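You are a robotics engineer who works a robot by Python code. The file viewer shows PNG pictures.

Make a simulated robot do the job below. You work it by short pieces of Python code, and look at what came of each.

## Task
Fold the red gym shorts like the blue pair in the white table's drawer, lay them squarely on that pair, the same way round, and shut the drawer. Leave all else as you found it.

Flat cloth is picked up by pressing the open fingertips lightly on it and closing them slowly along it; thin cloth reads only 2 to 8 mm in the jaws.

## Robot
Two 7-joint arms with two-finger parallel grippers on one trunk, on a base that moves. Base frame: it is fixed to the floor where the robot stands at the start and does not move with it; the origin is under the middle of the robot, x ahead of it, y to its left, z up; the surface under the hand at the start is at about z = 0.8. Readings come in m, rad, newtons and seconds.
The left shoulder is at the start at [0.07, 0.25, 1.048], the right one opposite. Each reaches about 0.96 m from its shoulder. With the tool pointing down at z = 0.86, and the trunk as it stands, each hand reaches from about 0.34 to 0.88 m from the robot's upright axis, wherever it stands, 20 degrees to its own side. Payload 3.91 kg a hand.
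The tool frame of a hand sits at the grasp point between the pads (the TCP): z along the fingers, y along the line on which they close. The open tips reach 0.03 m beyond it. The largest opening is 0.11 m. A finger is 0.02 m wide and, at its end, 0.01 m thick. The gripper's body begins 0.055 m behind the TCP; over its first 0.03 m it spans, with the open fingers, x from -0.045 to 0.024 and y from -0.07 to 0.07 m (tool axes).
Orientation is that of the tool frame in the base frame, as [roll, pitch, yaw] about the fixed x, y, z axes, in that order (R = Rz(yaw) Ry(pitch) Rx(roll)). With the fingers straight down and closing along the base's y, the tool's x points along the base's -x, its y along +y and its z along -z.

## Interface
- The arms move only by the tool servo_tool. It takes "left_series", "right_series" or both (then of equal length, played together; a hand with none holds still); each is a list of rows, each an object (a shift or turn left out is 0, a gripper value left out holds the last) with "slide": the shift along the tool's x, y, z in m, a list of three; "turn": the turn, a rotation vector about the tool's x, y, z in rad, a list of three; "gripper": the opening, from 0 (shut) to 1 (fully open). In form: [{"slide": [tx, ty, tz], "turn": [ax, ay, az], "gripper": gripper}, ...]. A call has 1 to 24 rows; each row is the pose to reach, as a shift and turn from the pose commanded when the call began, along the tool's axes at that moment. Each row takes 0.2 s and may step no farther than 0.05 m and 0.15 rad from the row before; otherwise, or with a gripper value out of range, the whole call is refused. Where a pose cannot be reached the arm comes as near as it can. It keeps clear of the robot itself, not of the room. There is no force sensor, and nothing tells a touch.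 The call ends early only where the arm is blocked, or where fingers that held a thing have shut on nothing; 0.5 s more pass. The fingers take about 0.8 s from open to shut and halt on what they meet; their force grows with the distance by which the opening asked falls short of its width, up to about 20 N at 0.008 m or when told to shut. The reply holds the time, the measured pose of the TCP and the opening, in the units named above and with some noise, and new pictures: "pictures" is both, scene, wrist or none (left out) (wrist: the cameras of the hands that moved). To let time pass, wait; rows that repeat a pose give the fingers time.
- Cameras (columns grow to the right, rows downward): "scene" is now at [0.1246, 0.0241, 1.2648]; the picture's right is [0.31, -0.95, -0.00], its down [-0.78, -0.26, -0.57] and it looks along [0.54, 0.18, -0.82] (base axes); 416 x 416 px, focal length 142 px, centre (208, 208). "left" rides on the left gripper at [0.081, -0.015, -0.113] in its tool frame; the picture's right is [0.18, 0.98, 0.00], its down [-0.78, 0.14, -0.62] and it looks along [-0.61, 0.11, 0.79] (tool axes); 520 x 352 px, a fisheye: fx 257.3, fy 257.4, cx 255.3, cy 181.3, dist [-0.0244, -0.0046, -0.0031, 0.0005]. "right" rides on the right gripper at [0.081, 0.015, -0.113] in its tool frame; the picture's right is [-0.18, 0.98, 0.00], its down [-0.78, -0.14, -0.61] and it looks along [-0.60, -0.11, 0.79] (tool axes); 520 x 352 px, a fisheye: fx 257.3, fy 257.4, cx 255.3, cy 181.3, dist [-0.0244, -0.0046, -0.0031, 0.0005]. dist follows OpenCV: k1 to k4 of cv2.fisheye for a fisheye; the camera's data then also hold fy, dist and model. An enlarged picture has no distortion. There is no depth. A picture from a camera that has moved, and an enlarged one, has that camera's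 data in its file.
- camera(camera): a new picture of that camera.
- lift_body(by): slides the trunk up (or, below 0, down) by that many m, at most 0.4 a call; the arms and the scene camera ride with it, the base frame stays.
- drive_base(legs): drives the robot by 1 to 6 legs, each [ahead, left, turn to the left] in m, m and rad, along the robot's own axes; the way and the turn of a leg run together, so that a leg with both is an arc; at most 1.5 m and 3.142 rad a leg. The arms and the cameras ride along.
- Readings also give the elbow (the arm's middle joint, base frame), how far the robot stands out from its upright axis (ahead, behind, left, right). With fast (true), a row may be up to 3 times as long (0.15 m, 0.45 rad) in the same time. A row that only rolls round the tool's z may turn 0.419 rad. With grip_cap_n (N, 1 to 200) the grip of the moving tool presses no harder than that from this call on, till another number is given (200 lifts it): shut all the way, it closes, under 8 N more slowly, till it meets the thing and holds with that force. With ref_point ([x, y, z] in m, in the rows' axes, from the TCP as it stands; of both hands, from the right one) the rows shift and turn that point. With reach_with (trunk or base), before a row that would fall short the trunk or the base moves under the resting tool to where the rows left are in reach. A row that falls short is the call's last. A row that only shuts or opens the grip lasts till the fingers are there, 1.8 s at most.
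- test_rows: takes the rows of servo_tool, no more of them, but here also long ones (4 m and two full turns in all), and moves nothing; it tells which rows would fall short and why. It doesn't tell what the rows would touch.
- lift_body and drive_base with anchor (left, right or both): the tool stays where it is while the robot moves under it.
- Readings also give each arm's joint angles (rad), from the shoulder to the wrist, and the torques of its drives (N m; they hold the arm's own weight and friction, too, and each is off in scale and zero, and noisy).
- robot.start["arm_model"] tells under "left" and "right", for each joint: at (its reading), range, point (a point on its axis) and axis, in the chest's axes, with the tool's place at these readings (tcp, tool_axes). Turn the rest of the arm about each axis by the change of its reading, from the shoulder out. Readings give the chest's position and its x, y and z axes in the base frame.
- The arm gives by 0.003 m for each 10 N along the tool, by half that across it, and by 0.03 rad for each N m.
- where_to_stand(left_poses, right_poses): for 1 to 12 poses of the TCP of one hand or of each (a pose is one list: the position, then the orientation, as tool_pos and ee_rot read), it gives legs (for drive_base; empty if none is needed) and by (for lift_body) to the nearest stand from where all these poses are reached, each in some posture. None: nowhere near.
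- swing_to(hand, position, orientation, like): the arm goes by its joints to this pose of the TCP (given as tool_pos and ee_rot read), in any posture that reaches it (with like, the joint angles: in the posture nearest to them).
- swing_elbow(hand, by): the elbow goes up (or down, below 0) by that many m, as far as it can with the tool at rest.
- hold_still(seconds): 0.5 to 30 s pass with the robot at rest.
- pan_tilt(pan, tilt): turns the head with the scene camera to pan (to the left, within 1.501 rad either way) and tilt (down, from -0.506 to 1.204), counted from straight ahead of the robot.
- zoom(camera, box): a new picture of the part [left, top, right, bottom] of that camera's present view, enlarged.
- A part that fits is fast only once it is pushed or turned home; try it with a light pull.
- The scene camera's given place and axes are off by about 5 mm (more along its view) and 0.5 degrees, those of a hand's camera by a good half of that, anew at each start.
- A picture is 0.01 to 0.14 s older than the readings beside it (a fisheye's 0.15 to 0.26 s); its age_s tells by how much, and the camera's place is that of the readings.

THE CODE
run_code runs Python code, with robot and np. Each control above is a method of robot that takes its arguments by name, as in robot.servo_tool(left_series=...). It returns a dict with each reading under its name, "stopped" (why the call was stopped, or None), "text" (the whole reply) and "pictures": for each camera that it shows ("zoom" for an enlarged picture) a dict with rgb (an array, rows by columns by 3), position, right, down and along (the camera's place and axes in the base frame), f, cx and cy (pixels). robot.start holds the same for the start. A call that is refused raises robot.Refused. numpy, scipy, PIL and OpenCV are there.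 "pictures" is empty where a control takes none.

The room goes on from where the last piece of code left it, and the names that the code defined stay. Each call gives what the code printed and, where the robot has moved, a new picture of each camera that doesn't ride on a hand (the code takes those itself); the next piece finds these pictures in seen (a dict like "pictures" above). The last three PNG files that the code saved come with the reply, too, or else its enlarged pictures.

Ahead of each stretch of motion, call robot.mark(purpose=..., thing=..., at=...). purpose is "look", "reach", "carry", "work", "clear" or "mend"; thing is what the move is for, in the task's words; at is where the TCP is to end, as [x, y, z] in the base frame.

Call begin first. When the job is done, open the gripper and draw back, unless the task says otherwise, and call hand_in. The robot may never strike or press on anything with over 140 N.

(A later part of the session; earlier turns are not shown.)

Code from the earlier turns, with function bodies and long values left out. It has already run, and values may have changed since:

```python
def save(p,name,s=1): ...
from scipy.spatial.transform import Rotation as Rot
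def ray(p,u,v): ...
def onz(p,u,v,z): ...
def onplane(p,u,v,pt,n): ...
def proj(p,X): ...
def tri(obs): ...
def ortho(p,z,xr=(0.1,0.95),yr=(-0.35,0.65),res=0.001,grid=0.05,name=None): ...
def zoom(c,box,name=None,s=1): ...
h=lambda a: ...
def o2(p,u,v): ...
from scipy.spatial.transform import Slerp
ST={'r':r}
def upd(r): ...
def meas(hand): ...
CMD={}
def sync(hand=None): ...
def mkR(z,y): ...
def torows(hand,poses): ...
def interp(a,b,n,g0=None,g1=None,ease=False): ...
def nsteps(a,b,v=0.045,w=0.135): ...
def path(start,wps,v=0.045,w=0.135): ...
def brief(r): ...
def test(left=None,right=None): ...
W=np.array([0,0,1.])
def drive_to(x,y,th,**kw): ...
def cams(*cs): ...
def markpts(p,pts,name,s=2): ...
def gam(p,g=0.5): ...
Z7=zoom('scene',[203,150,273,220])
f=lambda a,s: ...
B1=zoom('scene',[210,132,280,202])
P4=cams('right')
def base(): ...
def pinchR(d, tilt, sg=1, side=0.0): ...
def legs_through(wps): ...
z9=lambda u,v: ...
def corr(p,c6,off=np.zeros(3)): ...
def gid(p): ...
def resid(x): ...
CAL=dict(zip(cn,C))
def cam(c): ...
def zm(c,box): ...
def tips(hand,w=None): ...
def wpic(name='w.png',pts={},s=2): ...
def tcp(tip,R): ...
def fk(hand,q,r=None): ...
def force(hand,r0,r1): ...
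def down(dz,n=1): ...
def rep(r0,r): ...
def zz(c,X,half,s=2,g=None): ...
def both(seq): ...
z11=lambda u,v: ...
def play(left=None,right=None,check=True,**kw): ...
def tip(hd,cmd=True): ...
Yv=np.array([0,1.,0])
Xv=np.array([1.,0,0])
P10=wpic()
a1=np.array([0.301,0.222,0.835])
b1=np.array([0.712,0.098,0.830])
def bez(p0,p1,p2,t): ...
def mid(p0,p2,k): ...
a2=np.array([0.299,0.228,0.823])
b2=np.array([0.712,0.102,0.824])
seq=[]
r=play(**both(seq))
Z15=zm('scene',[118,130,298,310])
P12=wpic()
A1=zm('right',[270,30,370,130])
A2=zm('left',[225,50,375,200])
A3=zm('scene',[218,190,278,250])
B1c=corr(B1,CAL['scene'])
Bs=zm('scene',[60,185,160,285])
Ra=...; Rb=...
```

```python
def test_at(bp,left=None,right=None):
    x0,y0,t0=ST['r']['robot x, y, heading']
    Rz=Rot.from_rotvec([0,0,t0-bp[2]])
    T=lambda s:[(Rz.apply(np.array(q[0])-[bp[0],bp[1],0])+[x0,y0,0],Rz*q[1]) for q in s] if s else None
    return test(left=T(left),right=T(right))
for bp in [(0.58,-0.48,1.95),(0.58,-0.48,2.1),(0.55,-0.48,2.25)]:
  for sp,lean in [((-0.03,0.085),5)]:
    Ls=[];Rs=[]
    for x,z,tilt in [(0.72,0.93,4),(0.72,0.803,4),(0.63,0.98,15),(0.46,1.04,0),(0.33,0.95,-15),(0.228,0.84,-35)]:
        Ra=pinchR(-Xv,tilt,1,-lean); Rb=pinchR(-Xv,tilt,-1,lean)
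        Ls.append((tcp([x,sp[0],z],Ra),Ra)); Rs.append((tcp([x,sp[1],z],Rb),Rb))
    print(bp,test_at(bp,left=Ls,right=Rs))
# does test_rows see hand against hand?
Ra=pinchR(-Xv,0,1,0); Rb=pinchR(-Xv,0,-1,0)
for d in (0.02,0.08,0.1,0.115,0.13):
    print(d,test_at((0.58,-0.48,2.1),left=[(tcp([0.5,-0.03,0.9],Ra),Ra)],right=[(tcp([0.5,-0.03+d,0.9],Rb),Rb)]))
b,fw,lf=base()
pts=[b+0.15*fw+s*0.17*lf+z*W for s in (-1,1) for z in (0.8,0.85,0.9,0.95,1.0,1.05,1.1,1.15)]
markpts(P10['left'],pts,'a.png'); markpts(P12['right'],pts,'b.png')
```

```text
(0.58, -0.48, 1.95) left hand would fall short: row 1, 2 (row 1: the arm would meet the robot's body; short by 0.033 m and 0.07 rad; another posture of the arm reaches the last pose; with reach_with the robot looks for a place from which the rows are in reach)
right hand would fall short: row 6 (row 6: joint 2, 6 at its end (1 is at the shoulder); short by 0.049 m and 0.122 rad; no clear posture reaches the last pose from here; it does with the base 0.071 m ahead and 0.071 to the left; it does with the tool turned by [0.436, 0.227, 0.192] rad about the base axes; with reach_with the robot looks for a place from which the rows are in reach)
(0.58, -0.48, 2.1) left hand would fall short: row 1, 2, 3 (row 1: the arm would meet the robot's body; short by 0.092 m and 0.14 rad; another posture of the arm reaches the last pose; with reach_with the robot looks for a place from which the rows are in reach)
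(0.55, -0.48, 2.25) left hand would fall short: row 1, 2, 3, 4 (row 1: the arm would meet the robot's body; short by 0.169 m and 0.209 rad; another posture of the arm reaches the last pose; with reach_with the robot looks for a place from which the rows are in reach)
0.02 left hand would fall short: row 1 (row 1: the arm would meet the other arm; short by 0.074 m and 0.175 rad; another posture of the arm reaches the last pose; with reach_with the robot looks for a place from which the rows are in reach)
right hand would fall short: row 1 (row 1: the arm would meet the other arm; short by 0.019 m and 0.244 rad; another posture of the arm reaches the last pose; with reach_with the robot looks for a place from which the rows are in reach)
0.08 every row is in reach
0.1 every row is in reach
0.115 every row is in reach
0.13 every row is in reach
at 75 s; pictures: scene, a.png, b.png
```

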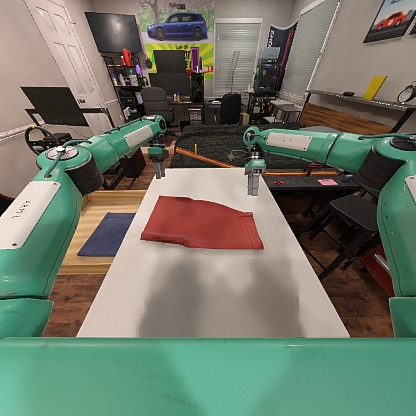

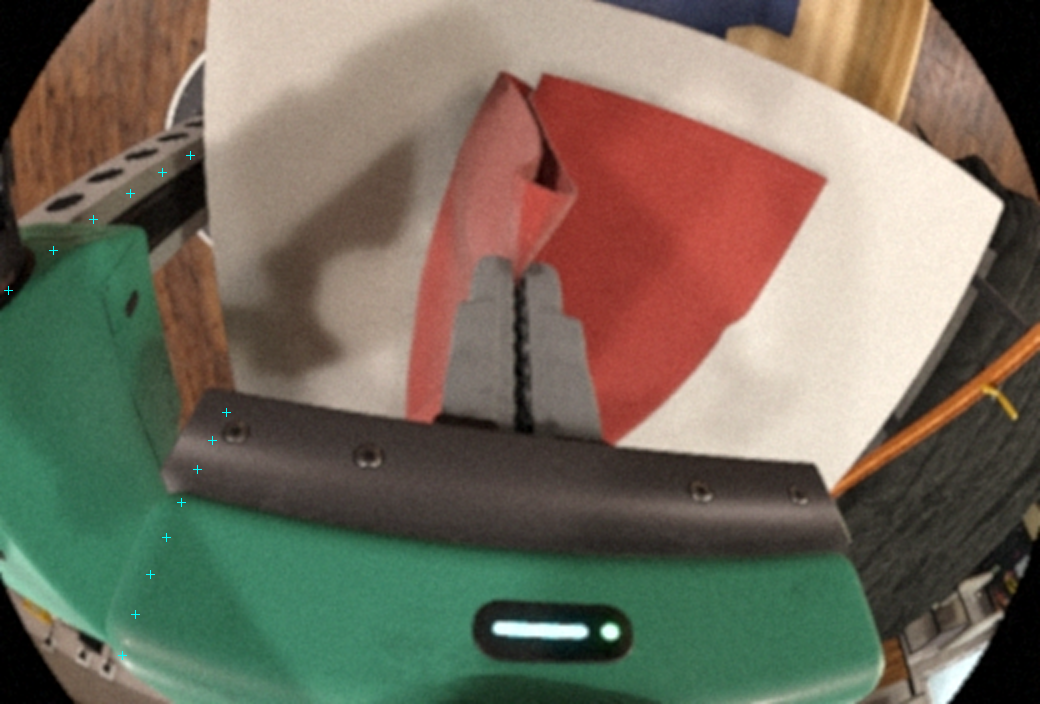

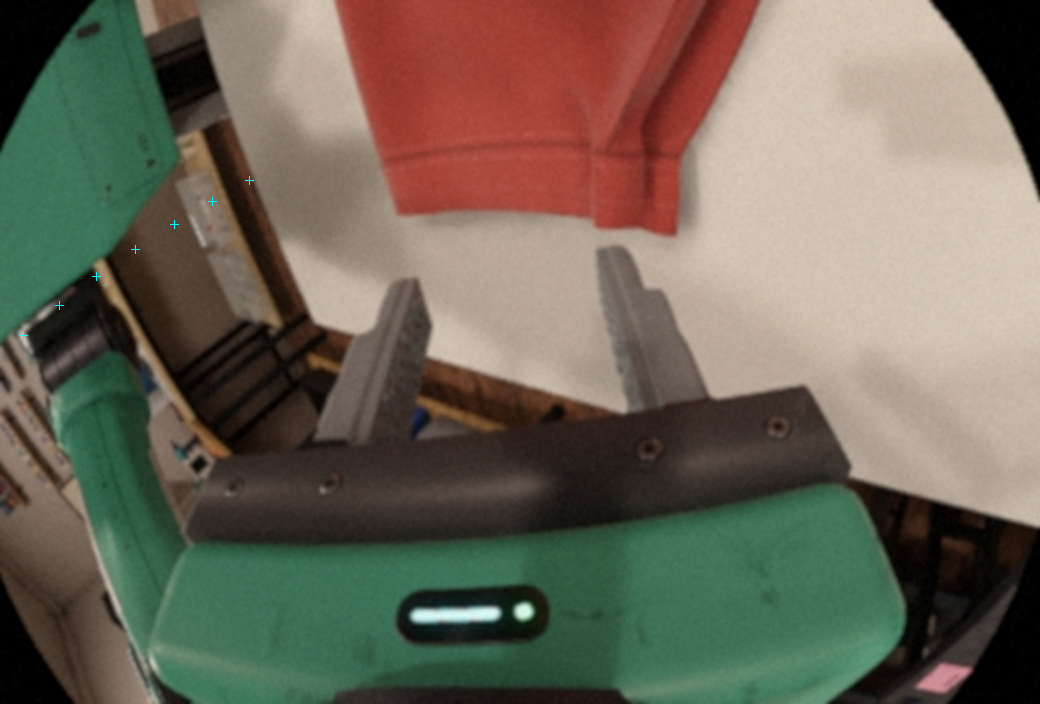

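```python
def foldposes(sp,lean,tend):
    Ls=[];Rs=[]
    for x,z,tilt in [(0.72,0.90,4),(0.72,0.803,4),(0.66,0.95,10),(0.46,1.04,0),(0.33,0.95,tend/2),(0.225,0.84,tend)]:
        Ra=pinchR(-Xv,tilt,1,-lean); Rb=pinchR(-Xv,tilt,-1,lean)
        Ls.append((tcp([x,sp[0],z],Ra),Ra)); Rs.append((tcp([x,sp[1],z],Rb),Rb))
    return Ls,Rs
import re
for tend in (-30,-15):
  Ls,Rs=foldposes((-0.03,0.085),6,tend)
  for y in (-0.48,-0.56,-0.62):
    for th in (1.595,1.7,1.8,1.9):
        tx=test_at((0.547,y,th),left=Ls,right=Rs)
        print(tend,y,th,re.findall(r'(left|right) hand would fall short: row ([\d, ]+) \(row \d+: ([^;]+); short by ([\d.]+)',tx) or tx)
```

```text
-30 -0.48 1.595 [('right', '5, 6', "the arm would meet the robot's body", '0.028')]
-30 -0.48 1.7 [('right', '6', 'joint 2, 6 at its end (1 is at the shoulder)', '0.116')]
-30 -0.48 1.8 [('right', '6', 'joint 2, 6 at its end (1 is at the shoulder)', '0.069')]
-30 -0.48 1.9 [('left', '1, 2, 3', "the arm would meet the robot's body", '0.047'), ('right', '6', 'joint 2, 6 at its end (1 is at the shoulder)', '0.027')]
-30 -0.56 1.595 [('right', '5, 6', 'joint 2 at its end (1 is at the shoulder)', '0.059')]
-30 -0.56 1.7 [('right', '5, 6', 'joint 2 at its end (1 is at the shoulder)', '0.01')]
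-30 -0.56 1.8 [('left', '1', "the arm would meet the robot's body", '0.018'), ('right', '6', 'joint 2 at its end (1 is at the shoulder)', '0.125')]
-30 -0.56 1.9 [('left', '1, 2, 3', "the arm would meet the robot's body", '0.06'), ('right', '6', 'joint 2 at its end (1 is at the shoulder)', '0.08')]
-30 -0.62 1.595 [('right', '5, 6', 'joint 2 at its end (1 is at the shoulder)', '0.141')]
-30 -0.62 1.7 [('right', '5, 6', 'joint 2 at its end (1 is at the shoulder)', '0.081')]
-30 -0.62 1.8 [('left', '1, 2, 3', "the arm would meet the robot's body", '0.033'), ('right', '5, 6', 'joint 2 at its end (1 is at the shoulder)', '0.031')]
-30 -0.62 1.9 [('left', '1, 2, 3', "the arm would meet the robot's body", '0.081'), ('right', '6', 'joint 4 at its end (1 is at the shoulder)', '0.147')]
-15 -0.48 1.595 [('right', '6', "the arm would meet the robot's body", '0.155')]
-15 -0.48 1.7 [('right', '6', 'joint 2 at its end (1 is at the shoulder)', '0.072')]
-15 -0.48 1.8 [('right', '6', 'joint 2 at its end (1 is at the shoulder)', '0.017')]
-15 -0.48 1.9 [('left', '1, 2, 3', "the arm would meet the robot's body", '0.047')]
-15 -0.56 1.595 [('right', '5, 6', 'joint 2 at its end (1 is at the shoulder)', '0.038')]
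-15 -0.56 1.7 [('right', '6', 'joint 2 at its end (1 is at the shoulder)', '0.134')]
-15 -0.56 1.8 [('left', '1', "the arm would meet the robot's body", '0.018'), ('right', '6', 'joint 2 at its end (1 is at the shoulder)', '0.076')]
-15 -0.56 1.9 [('left', '1, 2, 3', "the arm would meet the robot's body", '0.06'), ('right', '6', 'joint 2 at its end (1 is at the shoulder)', '0.028')]
-15 -0.62 1.595 [('right', '5, 6', 'joint 2 at its end (1 is at the shoulder)', '0.131')]
-15 -0.62 1.7 [('right', '5, 6', 'joint 2 at its end (1 is at the shoulder)', '0.059')]
-15 -0.62 1.8 [('left', '1, 2, 3', "the arm would meet the robot's body", '0.033'), ('right', '5, 6', 'joint 2 at its end (1 is at the shoulder)', '0.005')]
-15 -0.62 1.9 [('left', '1, 2, 3', "the arm would meet the robot's body", '0.081'), ('right', '6', 'joint 4 at its end (1 is at the shoulder)', '0.103')]
at 75 s; pictures: scene
```

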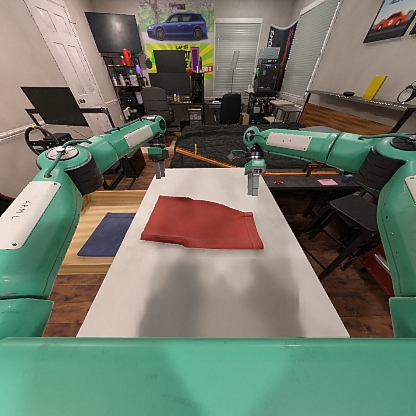

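```python
a1_=lambda u,v:(A1,f(u,1.7),f(v,1.7)); a3_=lambda u,v:(A3,f(u,2.1),f(v,2.1)); z15=lambda u,v:(Z15,f(u,2.2),f(v,2.2))
r12,l12=P12['right'],P12['left']
print('curl lip at edge',tri([a1_(208,765),a3_(514,376)]))
print('curl far at edge',tri([a1_(380,768),a3_(510,340)]))
print('lower waist corner',tri([a1_(498,789),a3_(503,321)]))
print('seam flat',tri([a1_(205,466),a3_(386,392)]))
print('loop corner',tri([o2(r12,399,214),a3_(662,840)]))
print('hem lower outer',tri([(A2,f(526,1.7),f(171,1.7)),z15(210,333)]))
print('hem lower inner',tri([o2(l12,235,62),z15(112,557)]))
print('hem upper inner',tri([o2(l12,226,73),z15(118,542)]))
bs=lambda u,v:(Bs,f(u,2.2),f(v,2.2)); b1_=lambda u,v:(B1c,f(u,2.5),f(v,2.5))
r4=corr(P4['right'],CAL['right'])
print('blue waist centre',tri([bs(436,251),b1_(75,628),o2(r4,812,238)]))
print('blue fold centre',tri([bs(155,636),b1_(783,768),o2(r4,573,267)]))
print('drawer floor corner FL',onz(*bs(292,146),0.692),'back R',onz(*b1_(1003,318),0.692),'back L',onz(*b1_(50,143),0.692))
for n_,uv,z in [('waist side',(213,339),0.707),('fold side',(870,341),0.715),('hem1',(415,252),0.70),('hem2',(457,239),0.695)]:
    print(n_,onz(*b1_(*uv),z).round(4))
print('wall top R',tri([bs(10,731),(B1c,f(1003,2.5),f(1000,2.5))])[0], onz(*bs(240,722),0.76),onz(*bs(560,52),0.76))
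```

```text
curl lip at edge (array([0.73339668, 0.09830893, 0.82852602]), array([0.0007, 0.0007]))
curl far at edge (array([0.73727888, 0.12135793, 0.81990847]), array([0.0008, 0.0008]))
lower waist corner (array([0.74066383, 0.1366266 , 0.81358736]), array([0.0003, 0.0003]))
seam flat (array([0.69455596, 0.09734841, 0.82117331]), array([0.0007, 0.0007]))
loop corner (array([ 0.73998341, -0.05532713,  0.82172724]), array([0.0006, 0.0006]))
hem lower outer (array([0.26438304, 0.26316438, 0.80540842]), array([0.0002, 0.0002]))
hem lower inner (array([ 0.26228894, -0.02073517,  0.80811487]), array([0.0028, 0.0028]))
hem upper inner (array([ 0.26891908, -0.01537187,  0.82057766]), array([0.0031, 0.0031]))
blue waist centre (array([-0.04903332,  0.22405787,  0.70521665]), array([0.0018, 0.0007, 0.0012]))
blue fold centre (array([-0.03832071, -0.04106169,  0.71289131]), array([0.0016, 0.0005, 0.0015]))
drawer floor corner FL [-0.22068914  0.34022617  0.692     ] back R [ 0.29648644 -0.09457321  0.692     ] back L [0.28009131 0.35019287 0.692     ]
waist side [0.1391 0.226  0.707 ]
fold side [ 0.2232 -0.0381  0.715 ]
hem1 [0.2419 0.1612 0.7   ]
hem2 [0.2662 0.1467 0.695 ]
wall top R [-0.0950578  -0.10545715  0.69833542] [ 0.0723494  -0.10132161  0.76      ] [-0.01116016  0.36234442  0.76      ]
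at 75 s; pictures: none, as the robot has not moved
```

```python
Ra=pinchR(-Xv,4.8,1,-6); Rb=pinchR(-Xv,0,-1,12)
gl=np.array([0.714,-0.02,0.8042])
preL=(tcp(gl+0.05*W,Ra),Ra); preR=(tcp([0.718,0.078,0.86],Rb),Rb)
N=16
rl=[]; 
sl=Slerp([0,1],Rot.concatenate([CMD['left'][1],Ra])); p0=CMD['left'][0]
for i in range(1,N+1):
    t=i/N; e_=0.6*t+0.4*(3*t*t-2*t**3)
    rl.append((bez(p0,np.array([0.45,-0.02,0.97]),preL[0],e_),sl(t),0.5+0.136*t))
rr=interp(CMD['right'],preR,N,0.5,0.145)
print(max(np.linalg.norm(np.diff([p0]+[q[0] for q in rl],axis=0),axis=1)),(CMD['left'][1].inv()*Ra).magnitude()/N,(CMD['right'][1].inv()*Rb).magnitude()/N)
robot.mark(purpose="reach",thing="red gym shorts' waistband",at=list(map(float,tcp(gl,Ra))))
r=play(left=rl,right=rr); brief(r)
P13=wpic(pts={'left':[gl+0.035*Xv,gl-0.035*Xv],'right':[[0.718,0.078,0.817],[0.7334,0.0983,0.8285]]})
Z=zm('scene',[200,130,340,270]); save(Z,'a.png',2.1)
```

```text
0.03851957059384841 0.10264376242414101 0.10065964834458631
t 79.6 stopped None
left [0.7163, -0.0227, 0.8849] [3.058, 0.105, -1.579] w 0.0699 q [1.976, -0.178, -1.871, 1.595, 1.878, -1.304, 1.644] tq [23.77, 5.99, 9.56, -2.54, 0.06, -0.15, 0.0] elb [0.3799, -0.0498, 1.1968]
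right [0.7176, 0.084, 0.8891] [-3.135, 0.21, 1.574] w 0.0162 q [2.075, 0.574, -2.194, 1.737, -1.007, 1.318, 0.92] tq [20.79, -4.35, 7.93, -3.43, 0.12, 0.02, 0.13] elb [0.9951, -0.0911, 1.2039]
base [0.5474, -0.4801, 1.595] chest [0.5511, -0.4733, 1.0477]
at 80 s; pictures: scene, w.png, a.png
```

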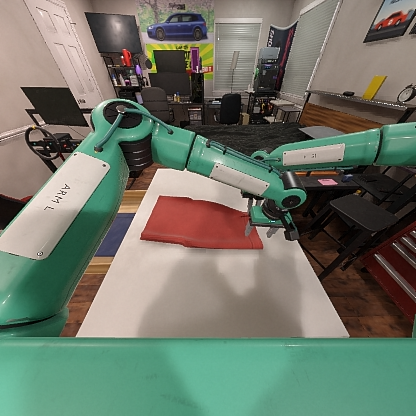

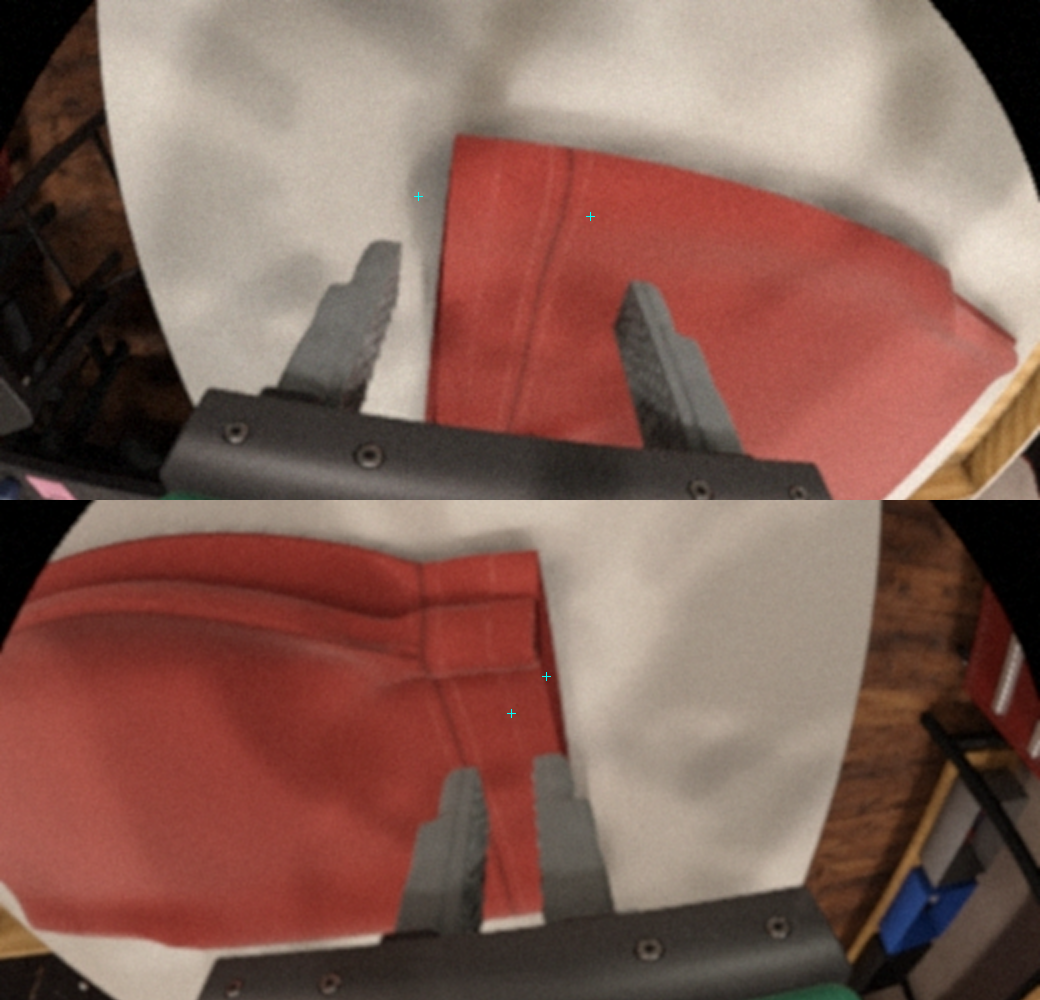

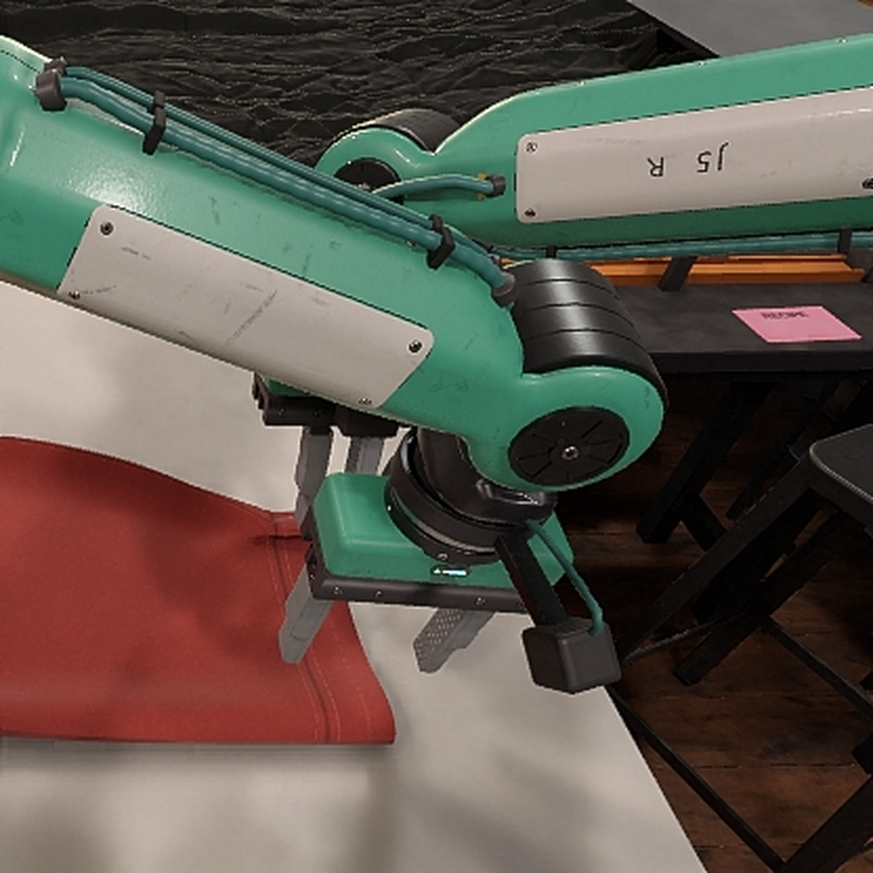

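```python
gl=np.array([0.713,-0.02,0.8040])
r0=play(left=interp(CMD['left'],(tcp(gl+0.016*W,Ra),Ra),2),right=interp(CMD['right'],(tcp([0.714,0.078,0.832],Rb),Rb),2))
r=play(left=interp(CMD['left'],(tcp(gl,Ra),Ra),2),right=interp(CMD['right'],(tcp([0.714,0.080,0.8165],Rb),Rb),2)); rep(r0,r)
sw=[(tcp([0.714,y,z],Rb),Rb) for y,z in [(0.089,0.8165),(0.098,0.817),(0.107,0.818),(0.116,0.819),(0.125,0.8195),(0.134,0.820),(0.143,0.821),(0.150,0.828),(0.150,0.85)]]
robot.mark(purpose="work",thing="curl at the red shorts' waist corner",at=list(map(float,sw[-1][0])))
r=play(right=sw); rep(r0,r)
P14=wpic()
Z=zm('scene',[215,170,295,250]); save(Z,'a.png',2.1)
```

```text
left err [-0.0002  0.0007  0.0025] F [0.1 0.8 6.6] w 0.0696
right err [-0.0011 -0.0004  0.0005] F [0.4 0.1 0.1] w 0.0162
left err [-0.0002  0.0007  0.0024] F [0.  0.9 4.6] w 0.0696
right err [-0.0004 -0.0008  0.0006] F [ 0.1 -0.3 -2.4] w 0.0162
at 83 s; pictures: scene, w.png, a.png
```

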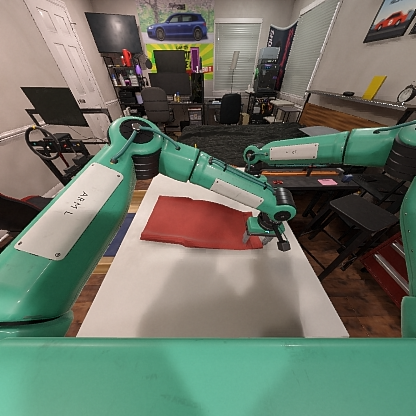

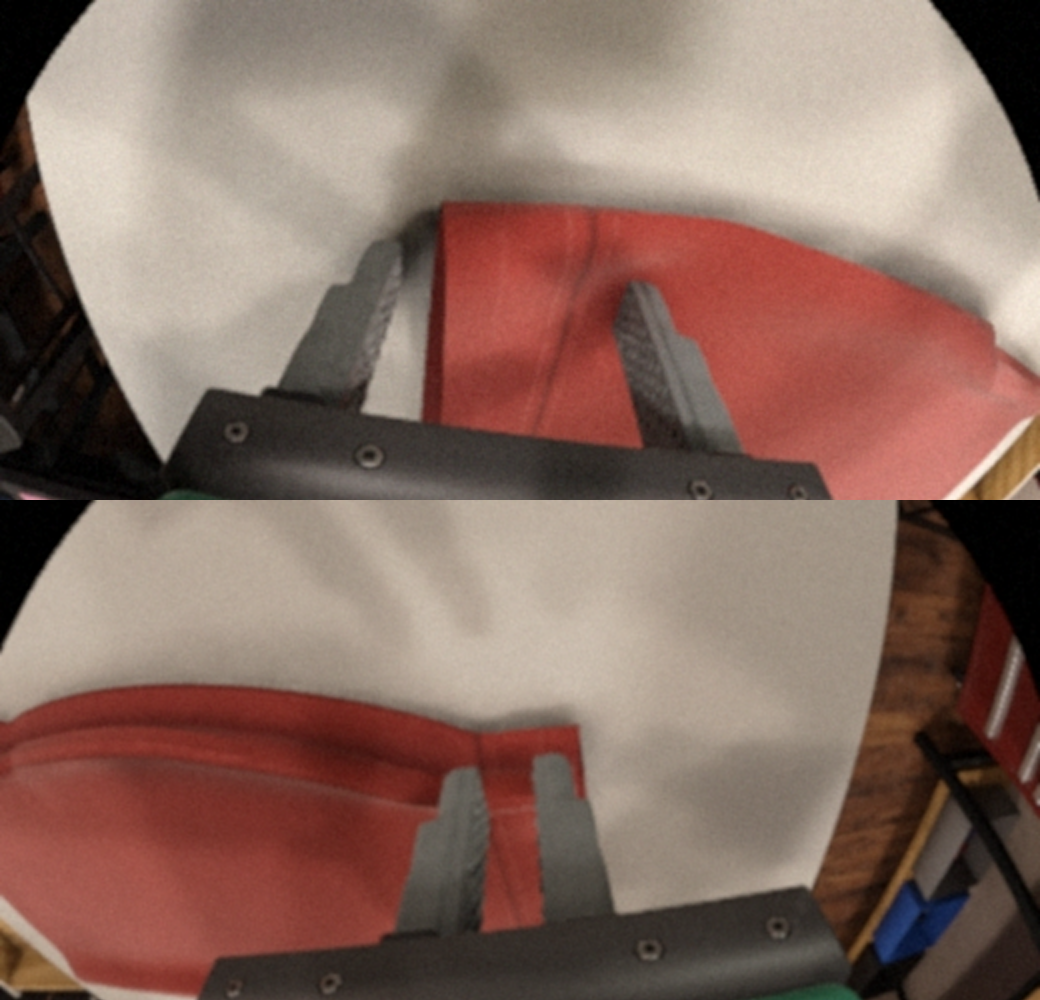

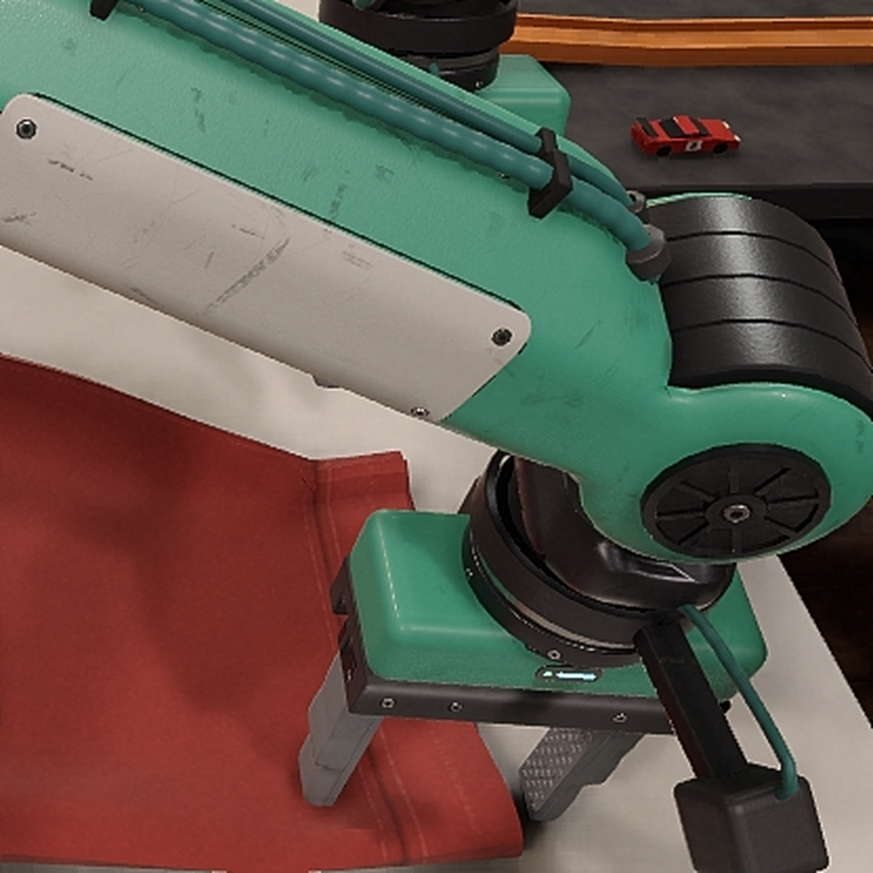

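```python
Rb=pinchR(-Xv,4.8,-1,7)
gr=np.array([0.713,0.093,0.8050])
robot.mark(purpose="reach",thing="red gym shorts' waistband",at=list(map(float,tcp(gr,Rb))))
r=play(right=interp(CMD['right'],(tcp(gr+0.042*W,Rb),Rb),4,0.145,0.636))
A4=zm('right',[170,10,350,190]); markpts(A4,[gr+0.035*Xv,gr-0.035*Xv],'a.png',1.8)
Z=zm('scene',[225,185,275,235]); save(Z,'b.png',2.1)
```

```text
at 85 s; pictures: scene, a.png, b.png
```

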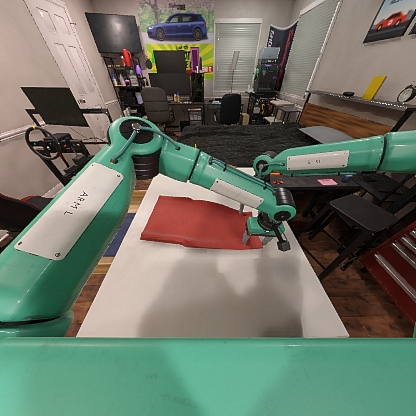

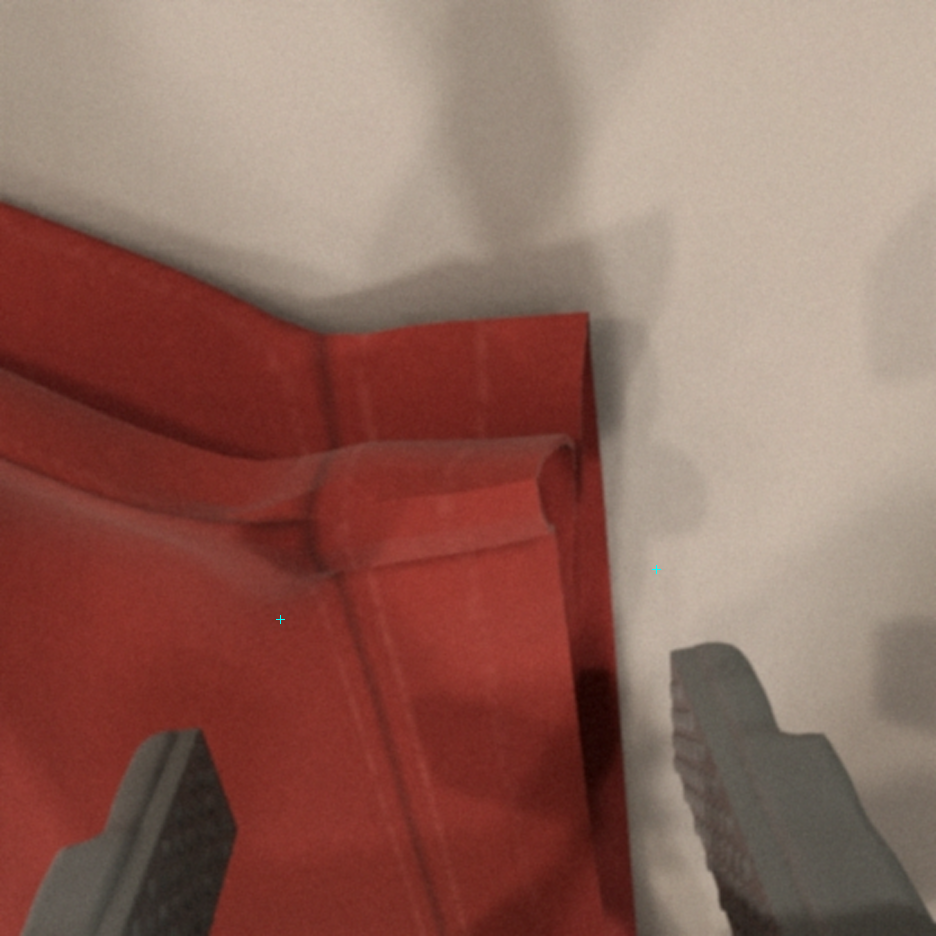

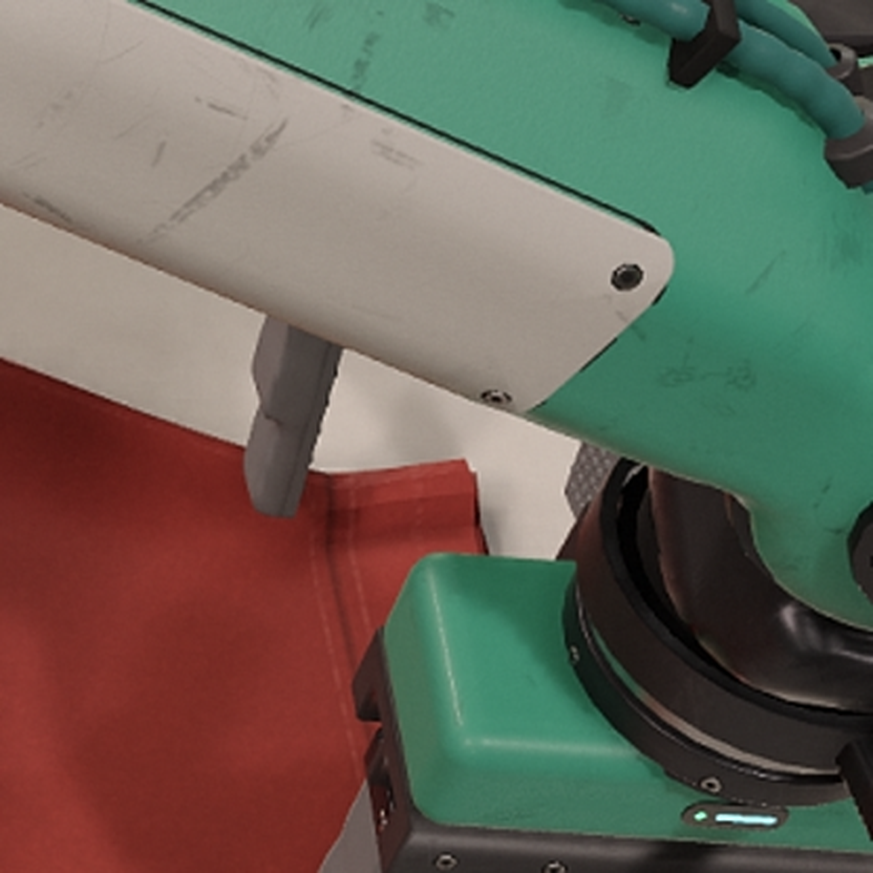

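```python
gr=np.array([0.7125,0.088,0.8050])
r1=play(right=interp(CMD['right'],(tcp(gr+0.014*W,Rb),Rb),2))
r=play(right=interp(CMD['right'],(tcp(gr,Rb),Rb),2))
print('R err',(meas('right')[0]-CMD['right'][0]).round(4),force('right',r1,r).round(1))
def sweep(c0,w0,a0,sg,lean,d,ws,amax=15):
    d=np.array(d,float)
    out=lambda a:-(d*np.cos(np.radians(a))+W*np.sin(np.radians(a)))
    I=c0-out(a0)*w0/2; hh=(w0+0.007)*np.sin(np.radians(a0)); rows=[]
    for w in ws:
        a=min(amax,np.degrees(np.arcsin(min(1,hh/(w+0.007))))); R=pinchR(d,a,sg,lean)
        rows.append((tcp(I+out(a)*w/2,R),R,w/0.11))
    return rows
A5=zm('right',[170,40,350,220]); save(A5,'a.png',1.6)
A6=zm('left',[170,40,350,220]); save(A6,'b.png',1.6)
```

```text
R err [-0.0003 -0.0004  0.0024] [0.7 1.1 7.2]
at 86 s; pictures: scene, a.png, b.png
```

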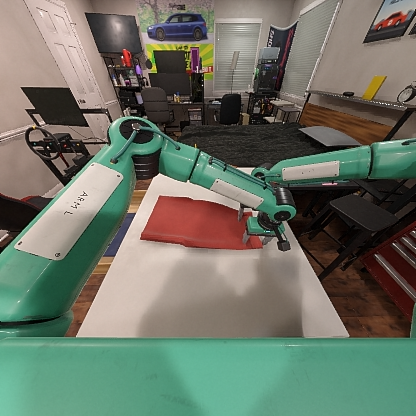

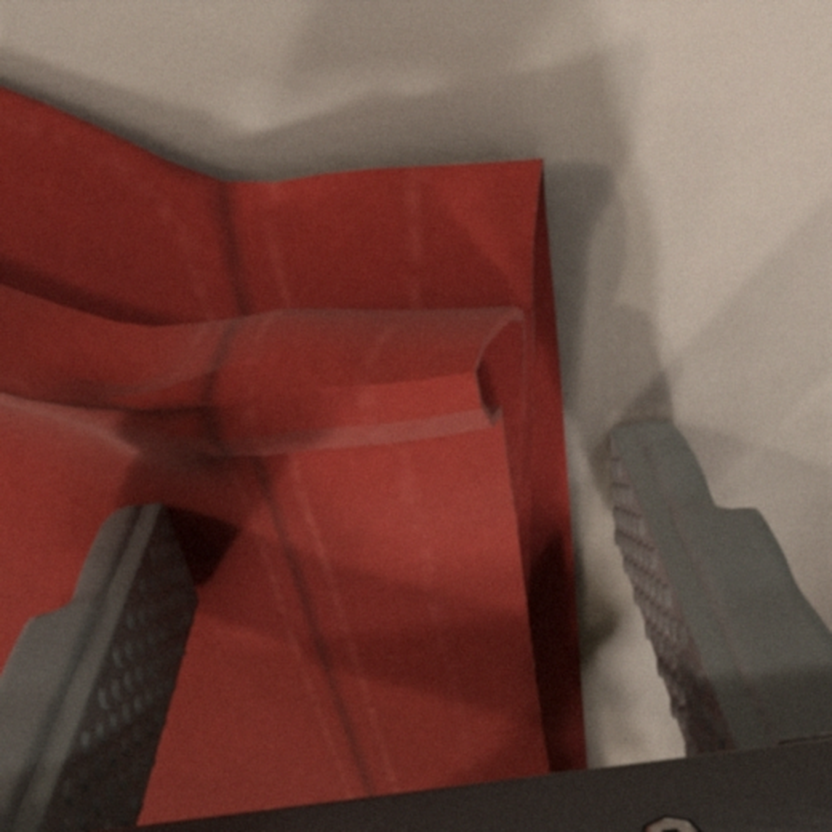

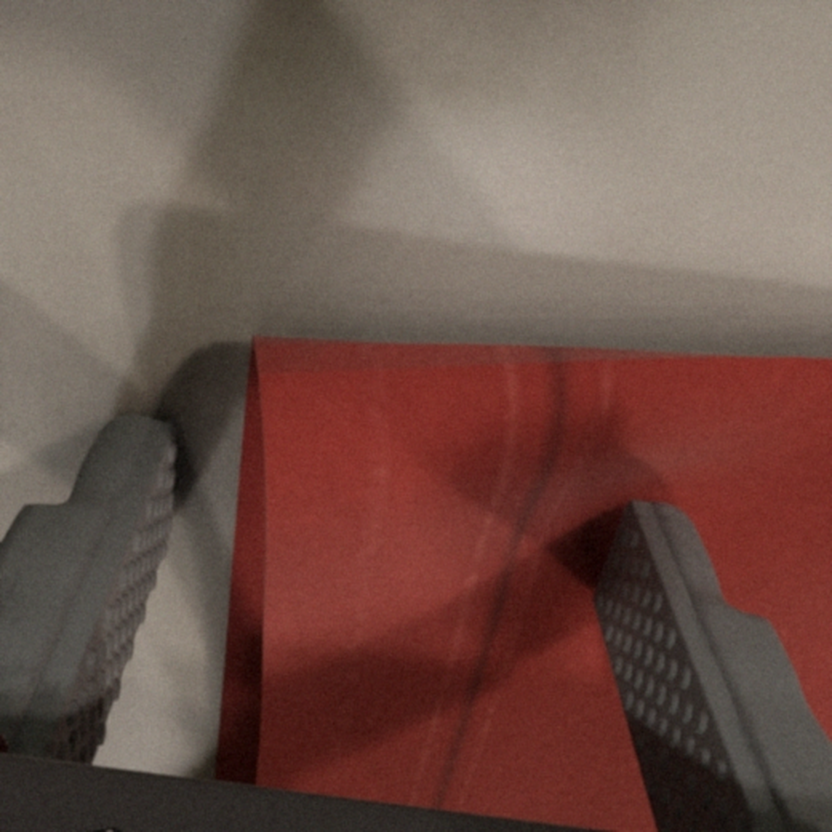

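```python
ws=np.linspace(0.066,0.016,13)
rl=sweep(gl,0.07,4.8,1,-6,-Xv,ws); rr=sweep(gr,0.07,4.8,-1,7,-Xv,ws)
rl.append((rl[-1][0],rl[-1][1],0.0)); rr.append((rr[-1][0],rr[-1][1],0.0))
robot.mark(purpose="reach",thing="red gym shorts' waistband",at=list(map(float,rl[-1][0])))
r=play(left=rl,right=rr); brief(r)
for hd,rb in (('left',r0),('right',r1)): print(hd,(meas(hd)[0]-CMD[hd][0]).round(4),force(hd,rb,r).round(1))
A5=zm('right',[170,40,350,220]); save(A5,'a.png',1.6)
A6=zm('left',[170,40,350,220]); save(A6,'b.png',1.6)
Z=zm('scene',[215,190,285,260]); save(Z,'c.png',2.1)
```

```text
t 90.3 stopped None
left [0.6927, -0.022, 0.8369] [2.871, 0.105, -1.595] w 0.0078 q [1.934, -0.246, -1.974, 1.559, 1.871, -1.386, 1.637] tq [20.1, 1.77, 8.39, -0.75, 0.65, 0.94, -0.02] elb [0.406, -0.0491, 1.177]
right [0.6918, 0.0909, 0.8375] [-2.876, 0.119, 1.602] w 0.0113 q [1.936, 0.656, -2.142, 1.777, -1.063, 1.045, 0.876] tq [18.78, -3.73, 6.17, -1.68, 0.01, -0.56, 0.02] elb [1.0218, -0.088, 1.155]
base [0.5473, -0.4801, 1.595] chest [0.551, -0.4742, 1.0485]
left [-0.0009  0.0011  0.0032] [-2.2  2.7  8.6]
right [-0.0013 -0.0008  0.0029] [ 3.9 -0.7  8.9]
at 90 s; pictures: scene, a.png, b.png, c.png
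```

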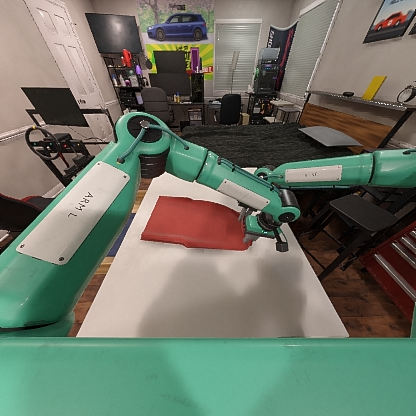

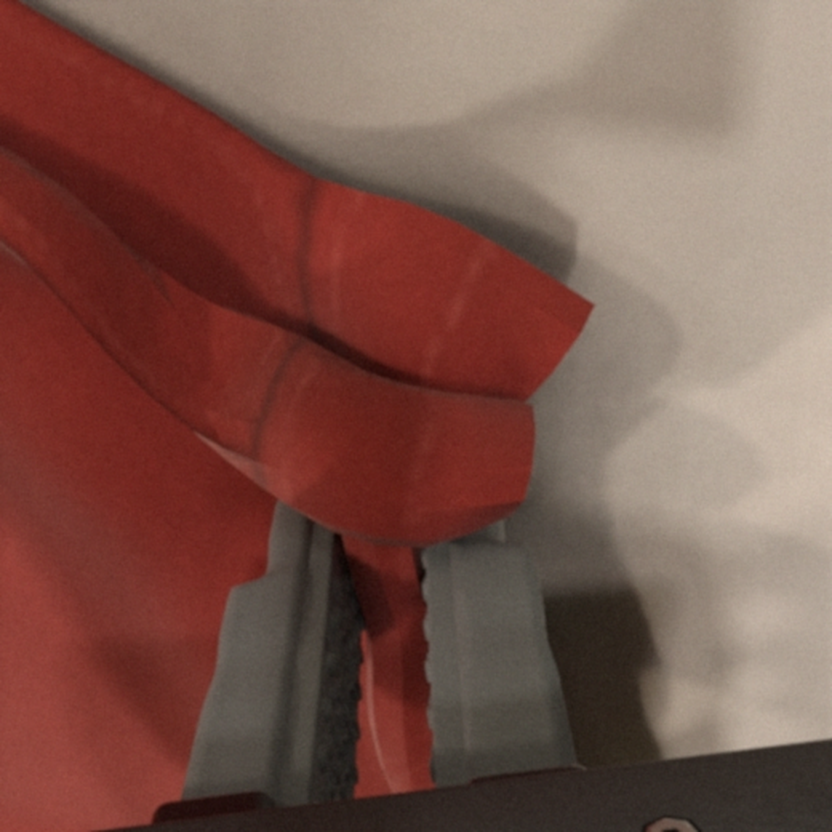

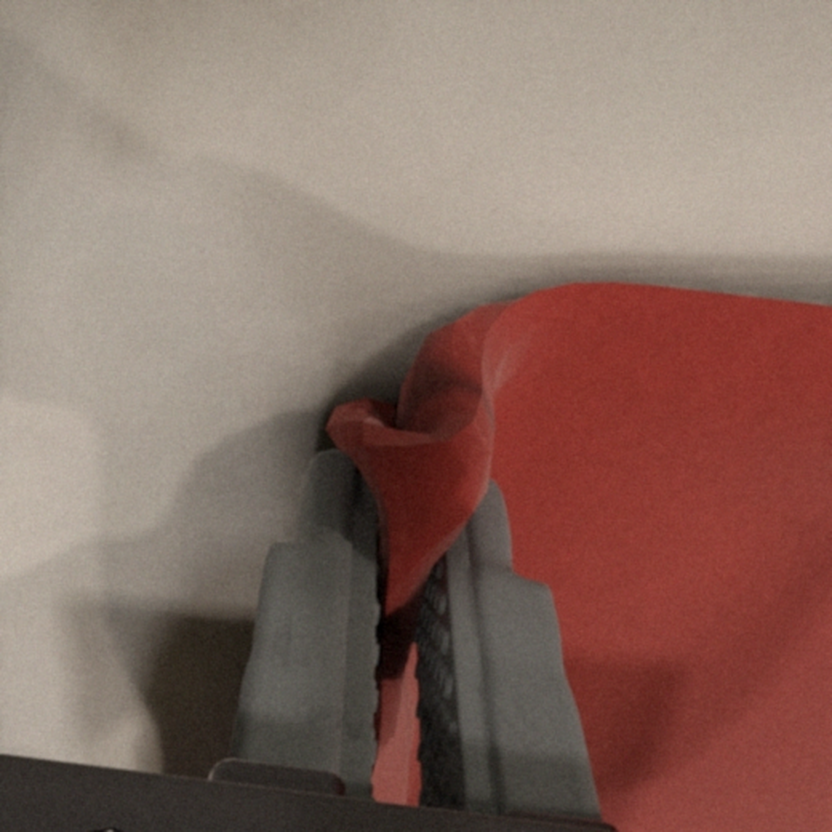

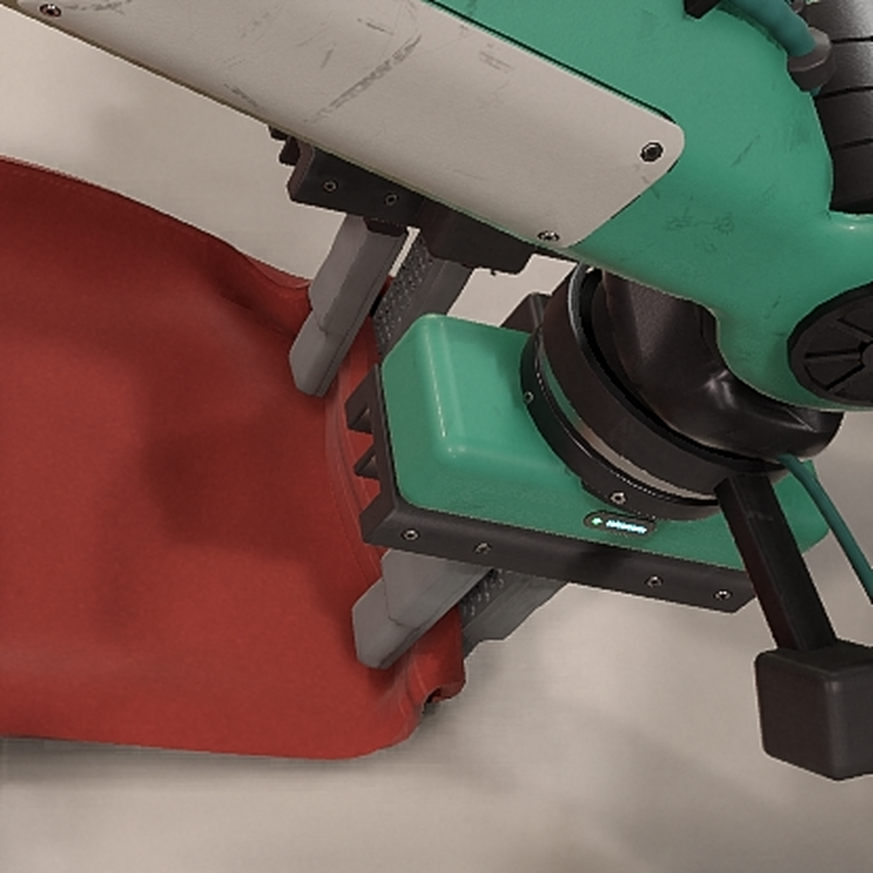

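```python
a0,b0=tip('left'),tip('right'); print(a0,b0)
xf=0.467; zf=0.806; rad=0.685-xf
seq=[]; N=14
for i in range(1,N+1):
    t=i/N; e_=0.4*t+0.6*(3*t*t-2*t**3); th=np.radians(92)*e_; k=1-0.06*np.sin(min(th*1.5,np.pi/2))
    x=xf+rad*k*np.cos(th); z=zf+rad*k*np.sin(th); tl_=15*(1-e_**2)
    seq.append((np.array([x,a0[1],z]),pinchR(-Xv,tl_,1,-6),np.array([x-0.001,b0[1],z]),pinchR(-Xv,tl_,-1,7),None))
print(test(**both(seq)))
robot.mark(purpose="work",thing="red gym shorts",at=list(map(float,tcp(seq[-1][0],seq[-1][1]))))
r=play(**both(seq)); brief(r)
Z=zm('scene',[110,130,270,290]); save(Z,'a.png',2.1)
P15=wpic()
```

```text
[ 0.68585016 -0.02        0.80485817] [0.68535016 0.088      0.80585817]
every row is in reach
t 94.3 stopped None
left [0.4599, -0.0233, 1.0408] [3.14, 0.106, -1.571] w 0.0072 q [2.199, 0.55, -1.749, 2.035, 2.011, -1.471, 1.401] tq [20.77, -1.21, 9.22, -3.64, 0.14, -0.07, 0.02] elb [0.1001, -0.1312, 1.252]
right [0.4585, 0.0909, 1.0408] [-3.138, 0.118, 1.571] w 0.0104 q [2.168, 0.031, -1.953, 1.29, -0.791, 1.491, 1.108] tq [23.23, 3.77, 6.5, -5.5, -0.05, -0.09, 0.08] elb [0.7851, -0.0669, 1.2671]
base [0.5474, -0.4801, 1.595] chest [0.5491, -0.4733, 1.0476]
at 95 s; pictures: scene, a.png, w.png
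```

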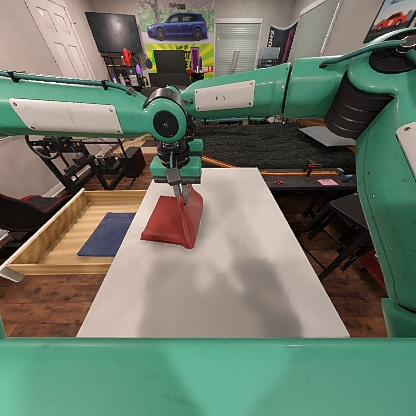

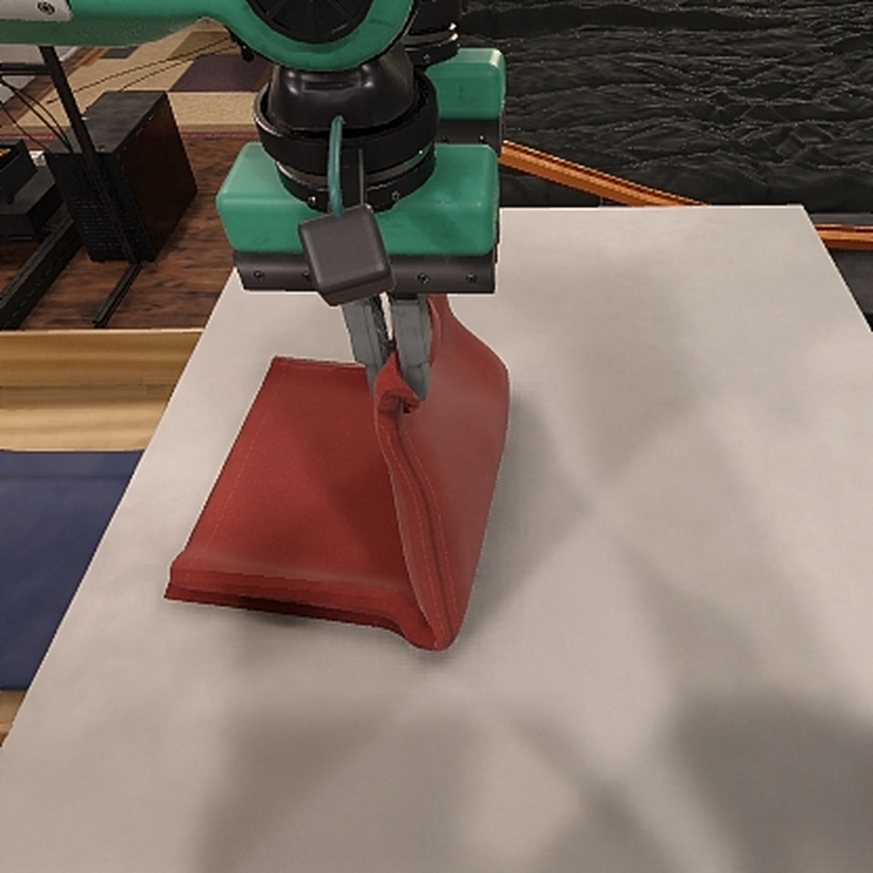

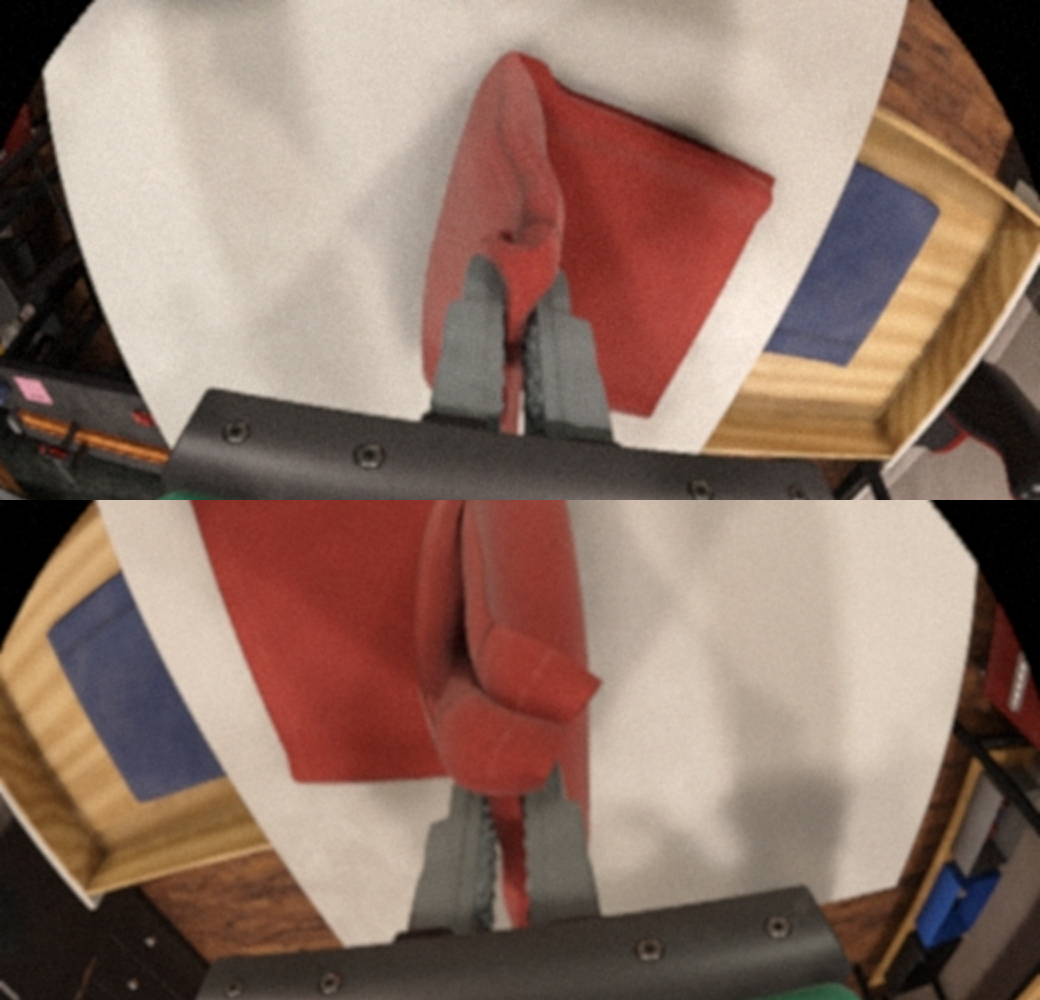

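```python
def chk(tx): return re.findall(r'(left|right) hand would fall short: row ([\d, ]+) \(row \d+: ([^;]+); short by ([\d.]+)',tx) or 'OK'
for bp in [(0.547,-0.48,2.05),(0.547,-0.48,2.15),(0.547,-0.48,2.25),(0.53,-0.52,2.05),(0.53,-0.52,2.15),(0.51,-0.52,2.1)]:
    Ls=[];Rs=[]
    for x,z,tilt in [(0.46,1.01,0),(0.36,0.96,-20),(0.25,0.85,-45),(0.22,0.9,-45)]:
        Ra=pinchR(-Xv,tilt,1,-6); Rb=pinchR(-Xv,tilt,-1,7)
        Ls.append((tcp([x,-0.02,z],Ra),Ra)); Rs.append((tcp([x,0.088,z],Rb),Rb))
    for x,z,tilt in [(0.44,0.9,20),(0.44,0.81,30),(0.44,1.1,10)]:
        Ra=pinchR(-Xv,tilt,1,0); Rb=pinchR(-Xv,tilt,-1,0)
        Ls.append((tcp([x,0.0,z],Ra),Ra)); Rs.append((tcp([x,0.16,z],Rb),Rb))
    print(bp,chk(test_at(bp,left=Ls,right=Rs)))
```

```text
(0.547, -0.48, 2.05) [('right', '3, 4', 'joint 2, 3, 6 at its end (1 is at the shoulder)', '0.012')]
(0.547, -0.48, 2.15) [('right', '4', 'joint 3, 6 at its end (1 is at the shoulder)', '0.04')]
(0.547, -0.48, 2.25) [('left', '6', 'joint 2, 6 at its end (1 is at the shoulder)', '0.019'), ('right', '4', 'joint 3, 6 at its end (1 is at the shoulder)', '0.007')]
(0.53, -0.52, 2.05) [('right', '3, 4', 'joint 3, 6 at its end (1 is at the shoulder)', '0.019')]
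(0.53, -0.52, 2.15) [('right', '4', 'joint 3, 6 at its end (1 is at the shoulder)', '0.05')]
(0.51, -0.52, 2.1) [('right', '4', 'joint 3, 6 at its end (1 is at the shoulder)', '0.045')]
at 95 s; pictures: scene
```

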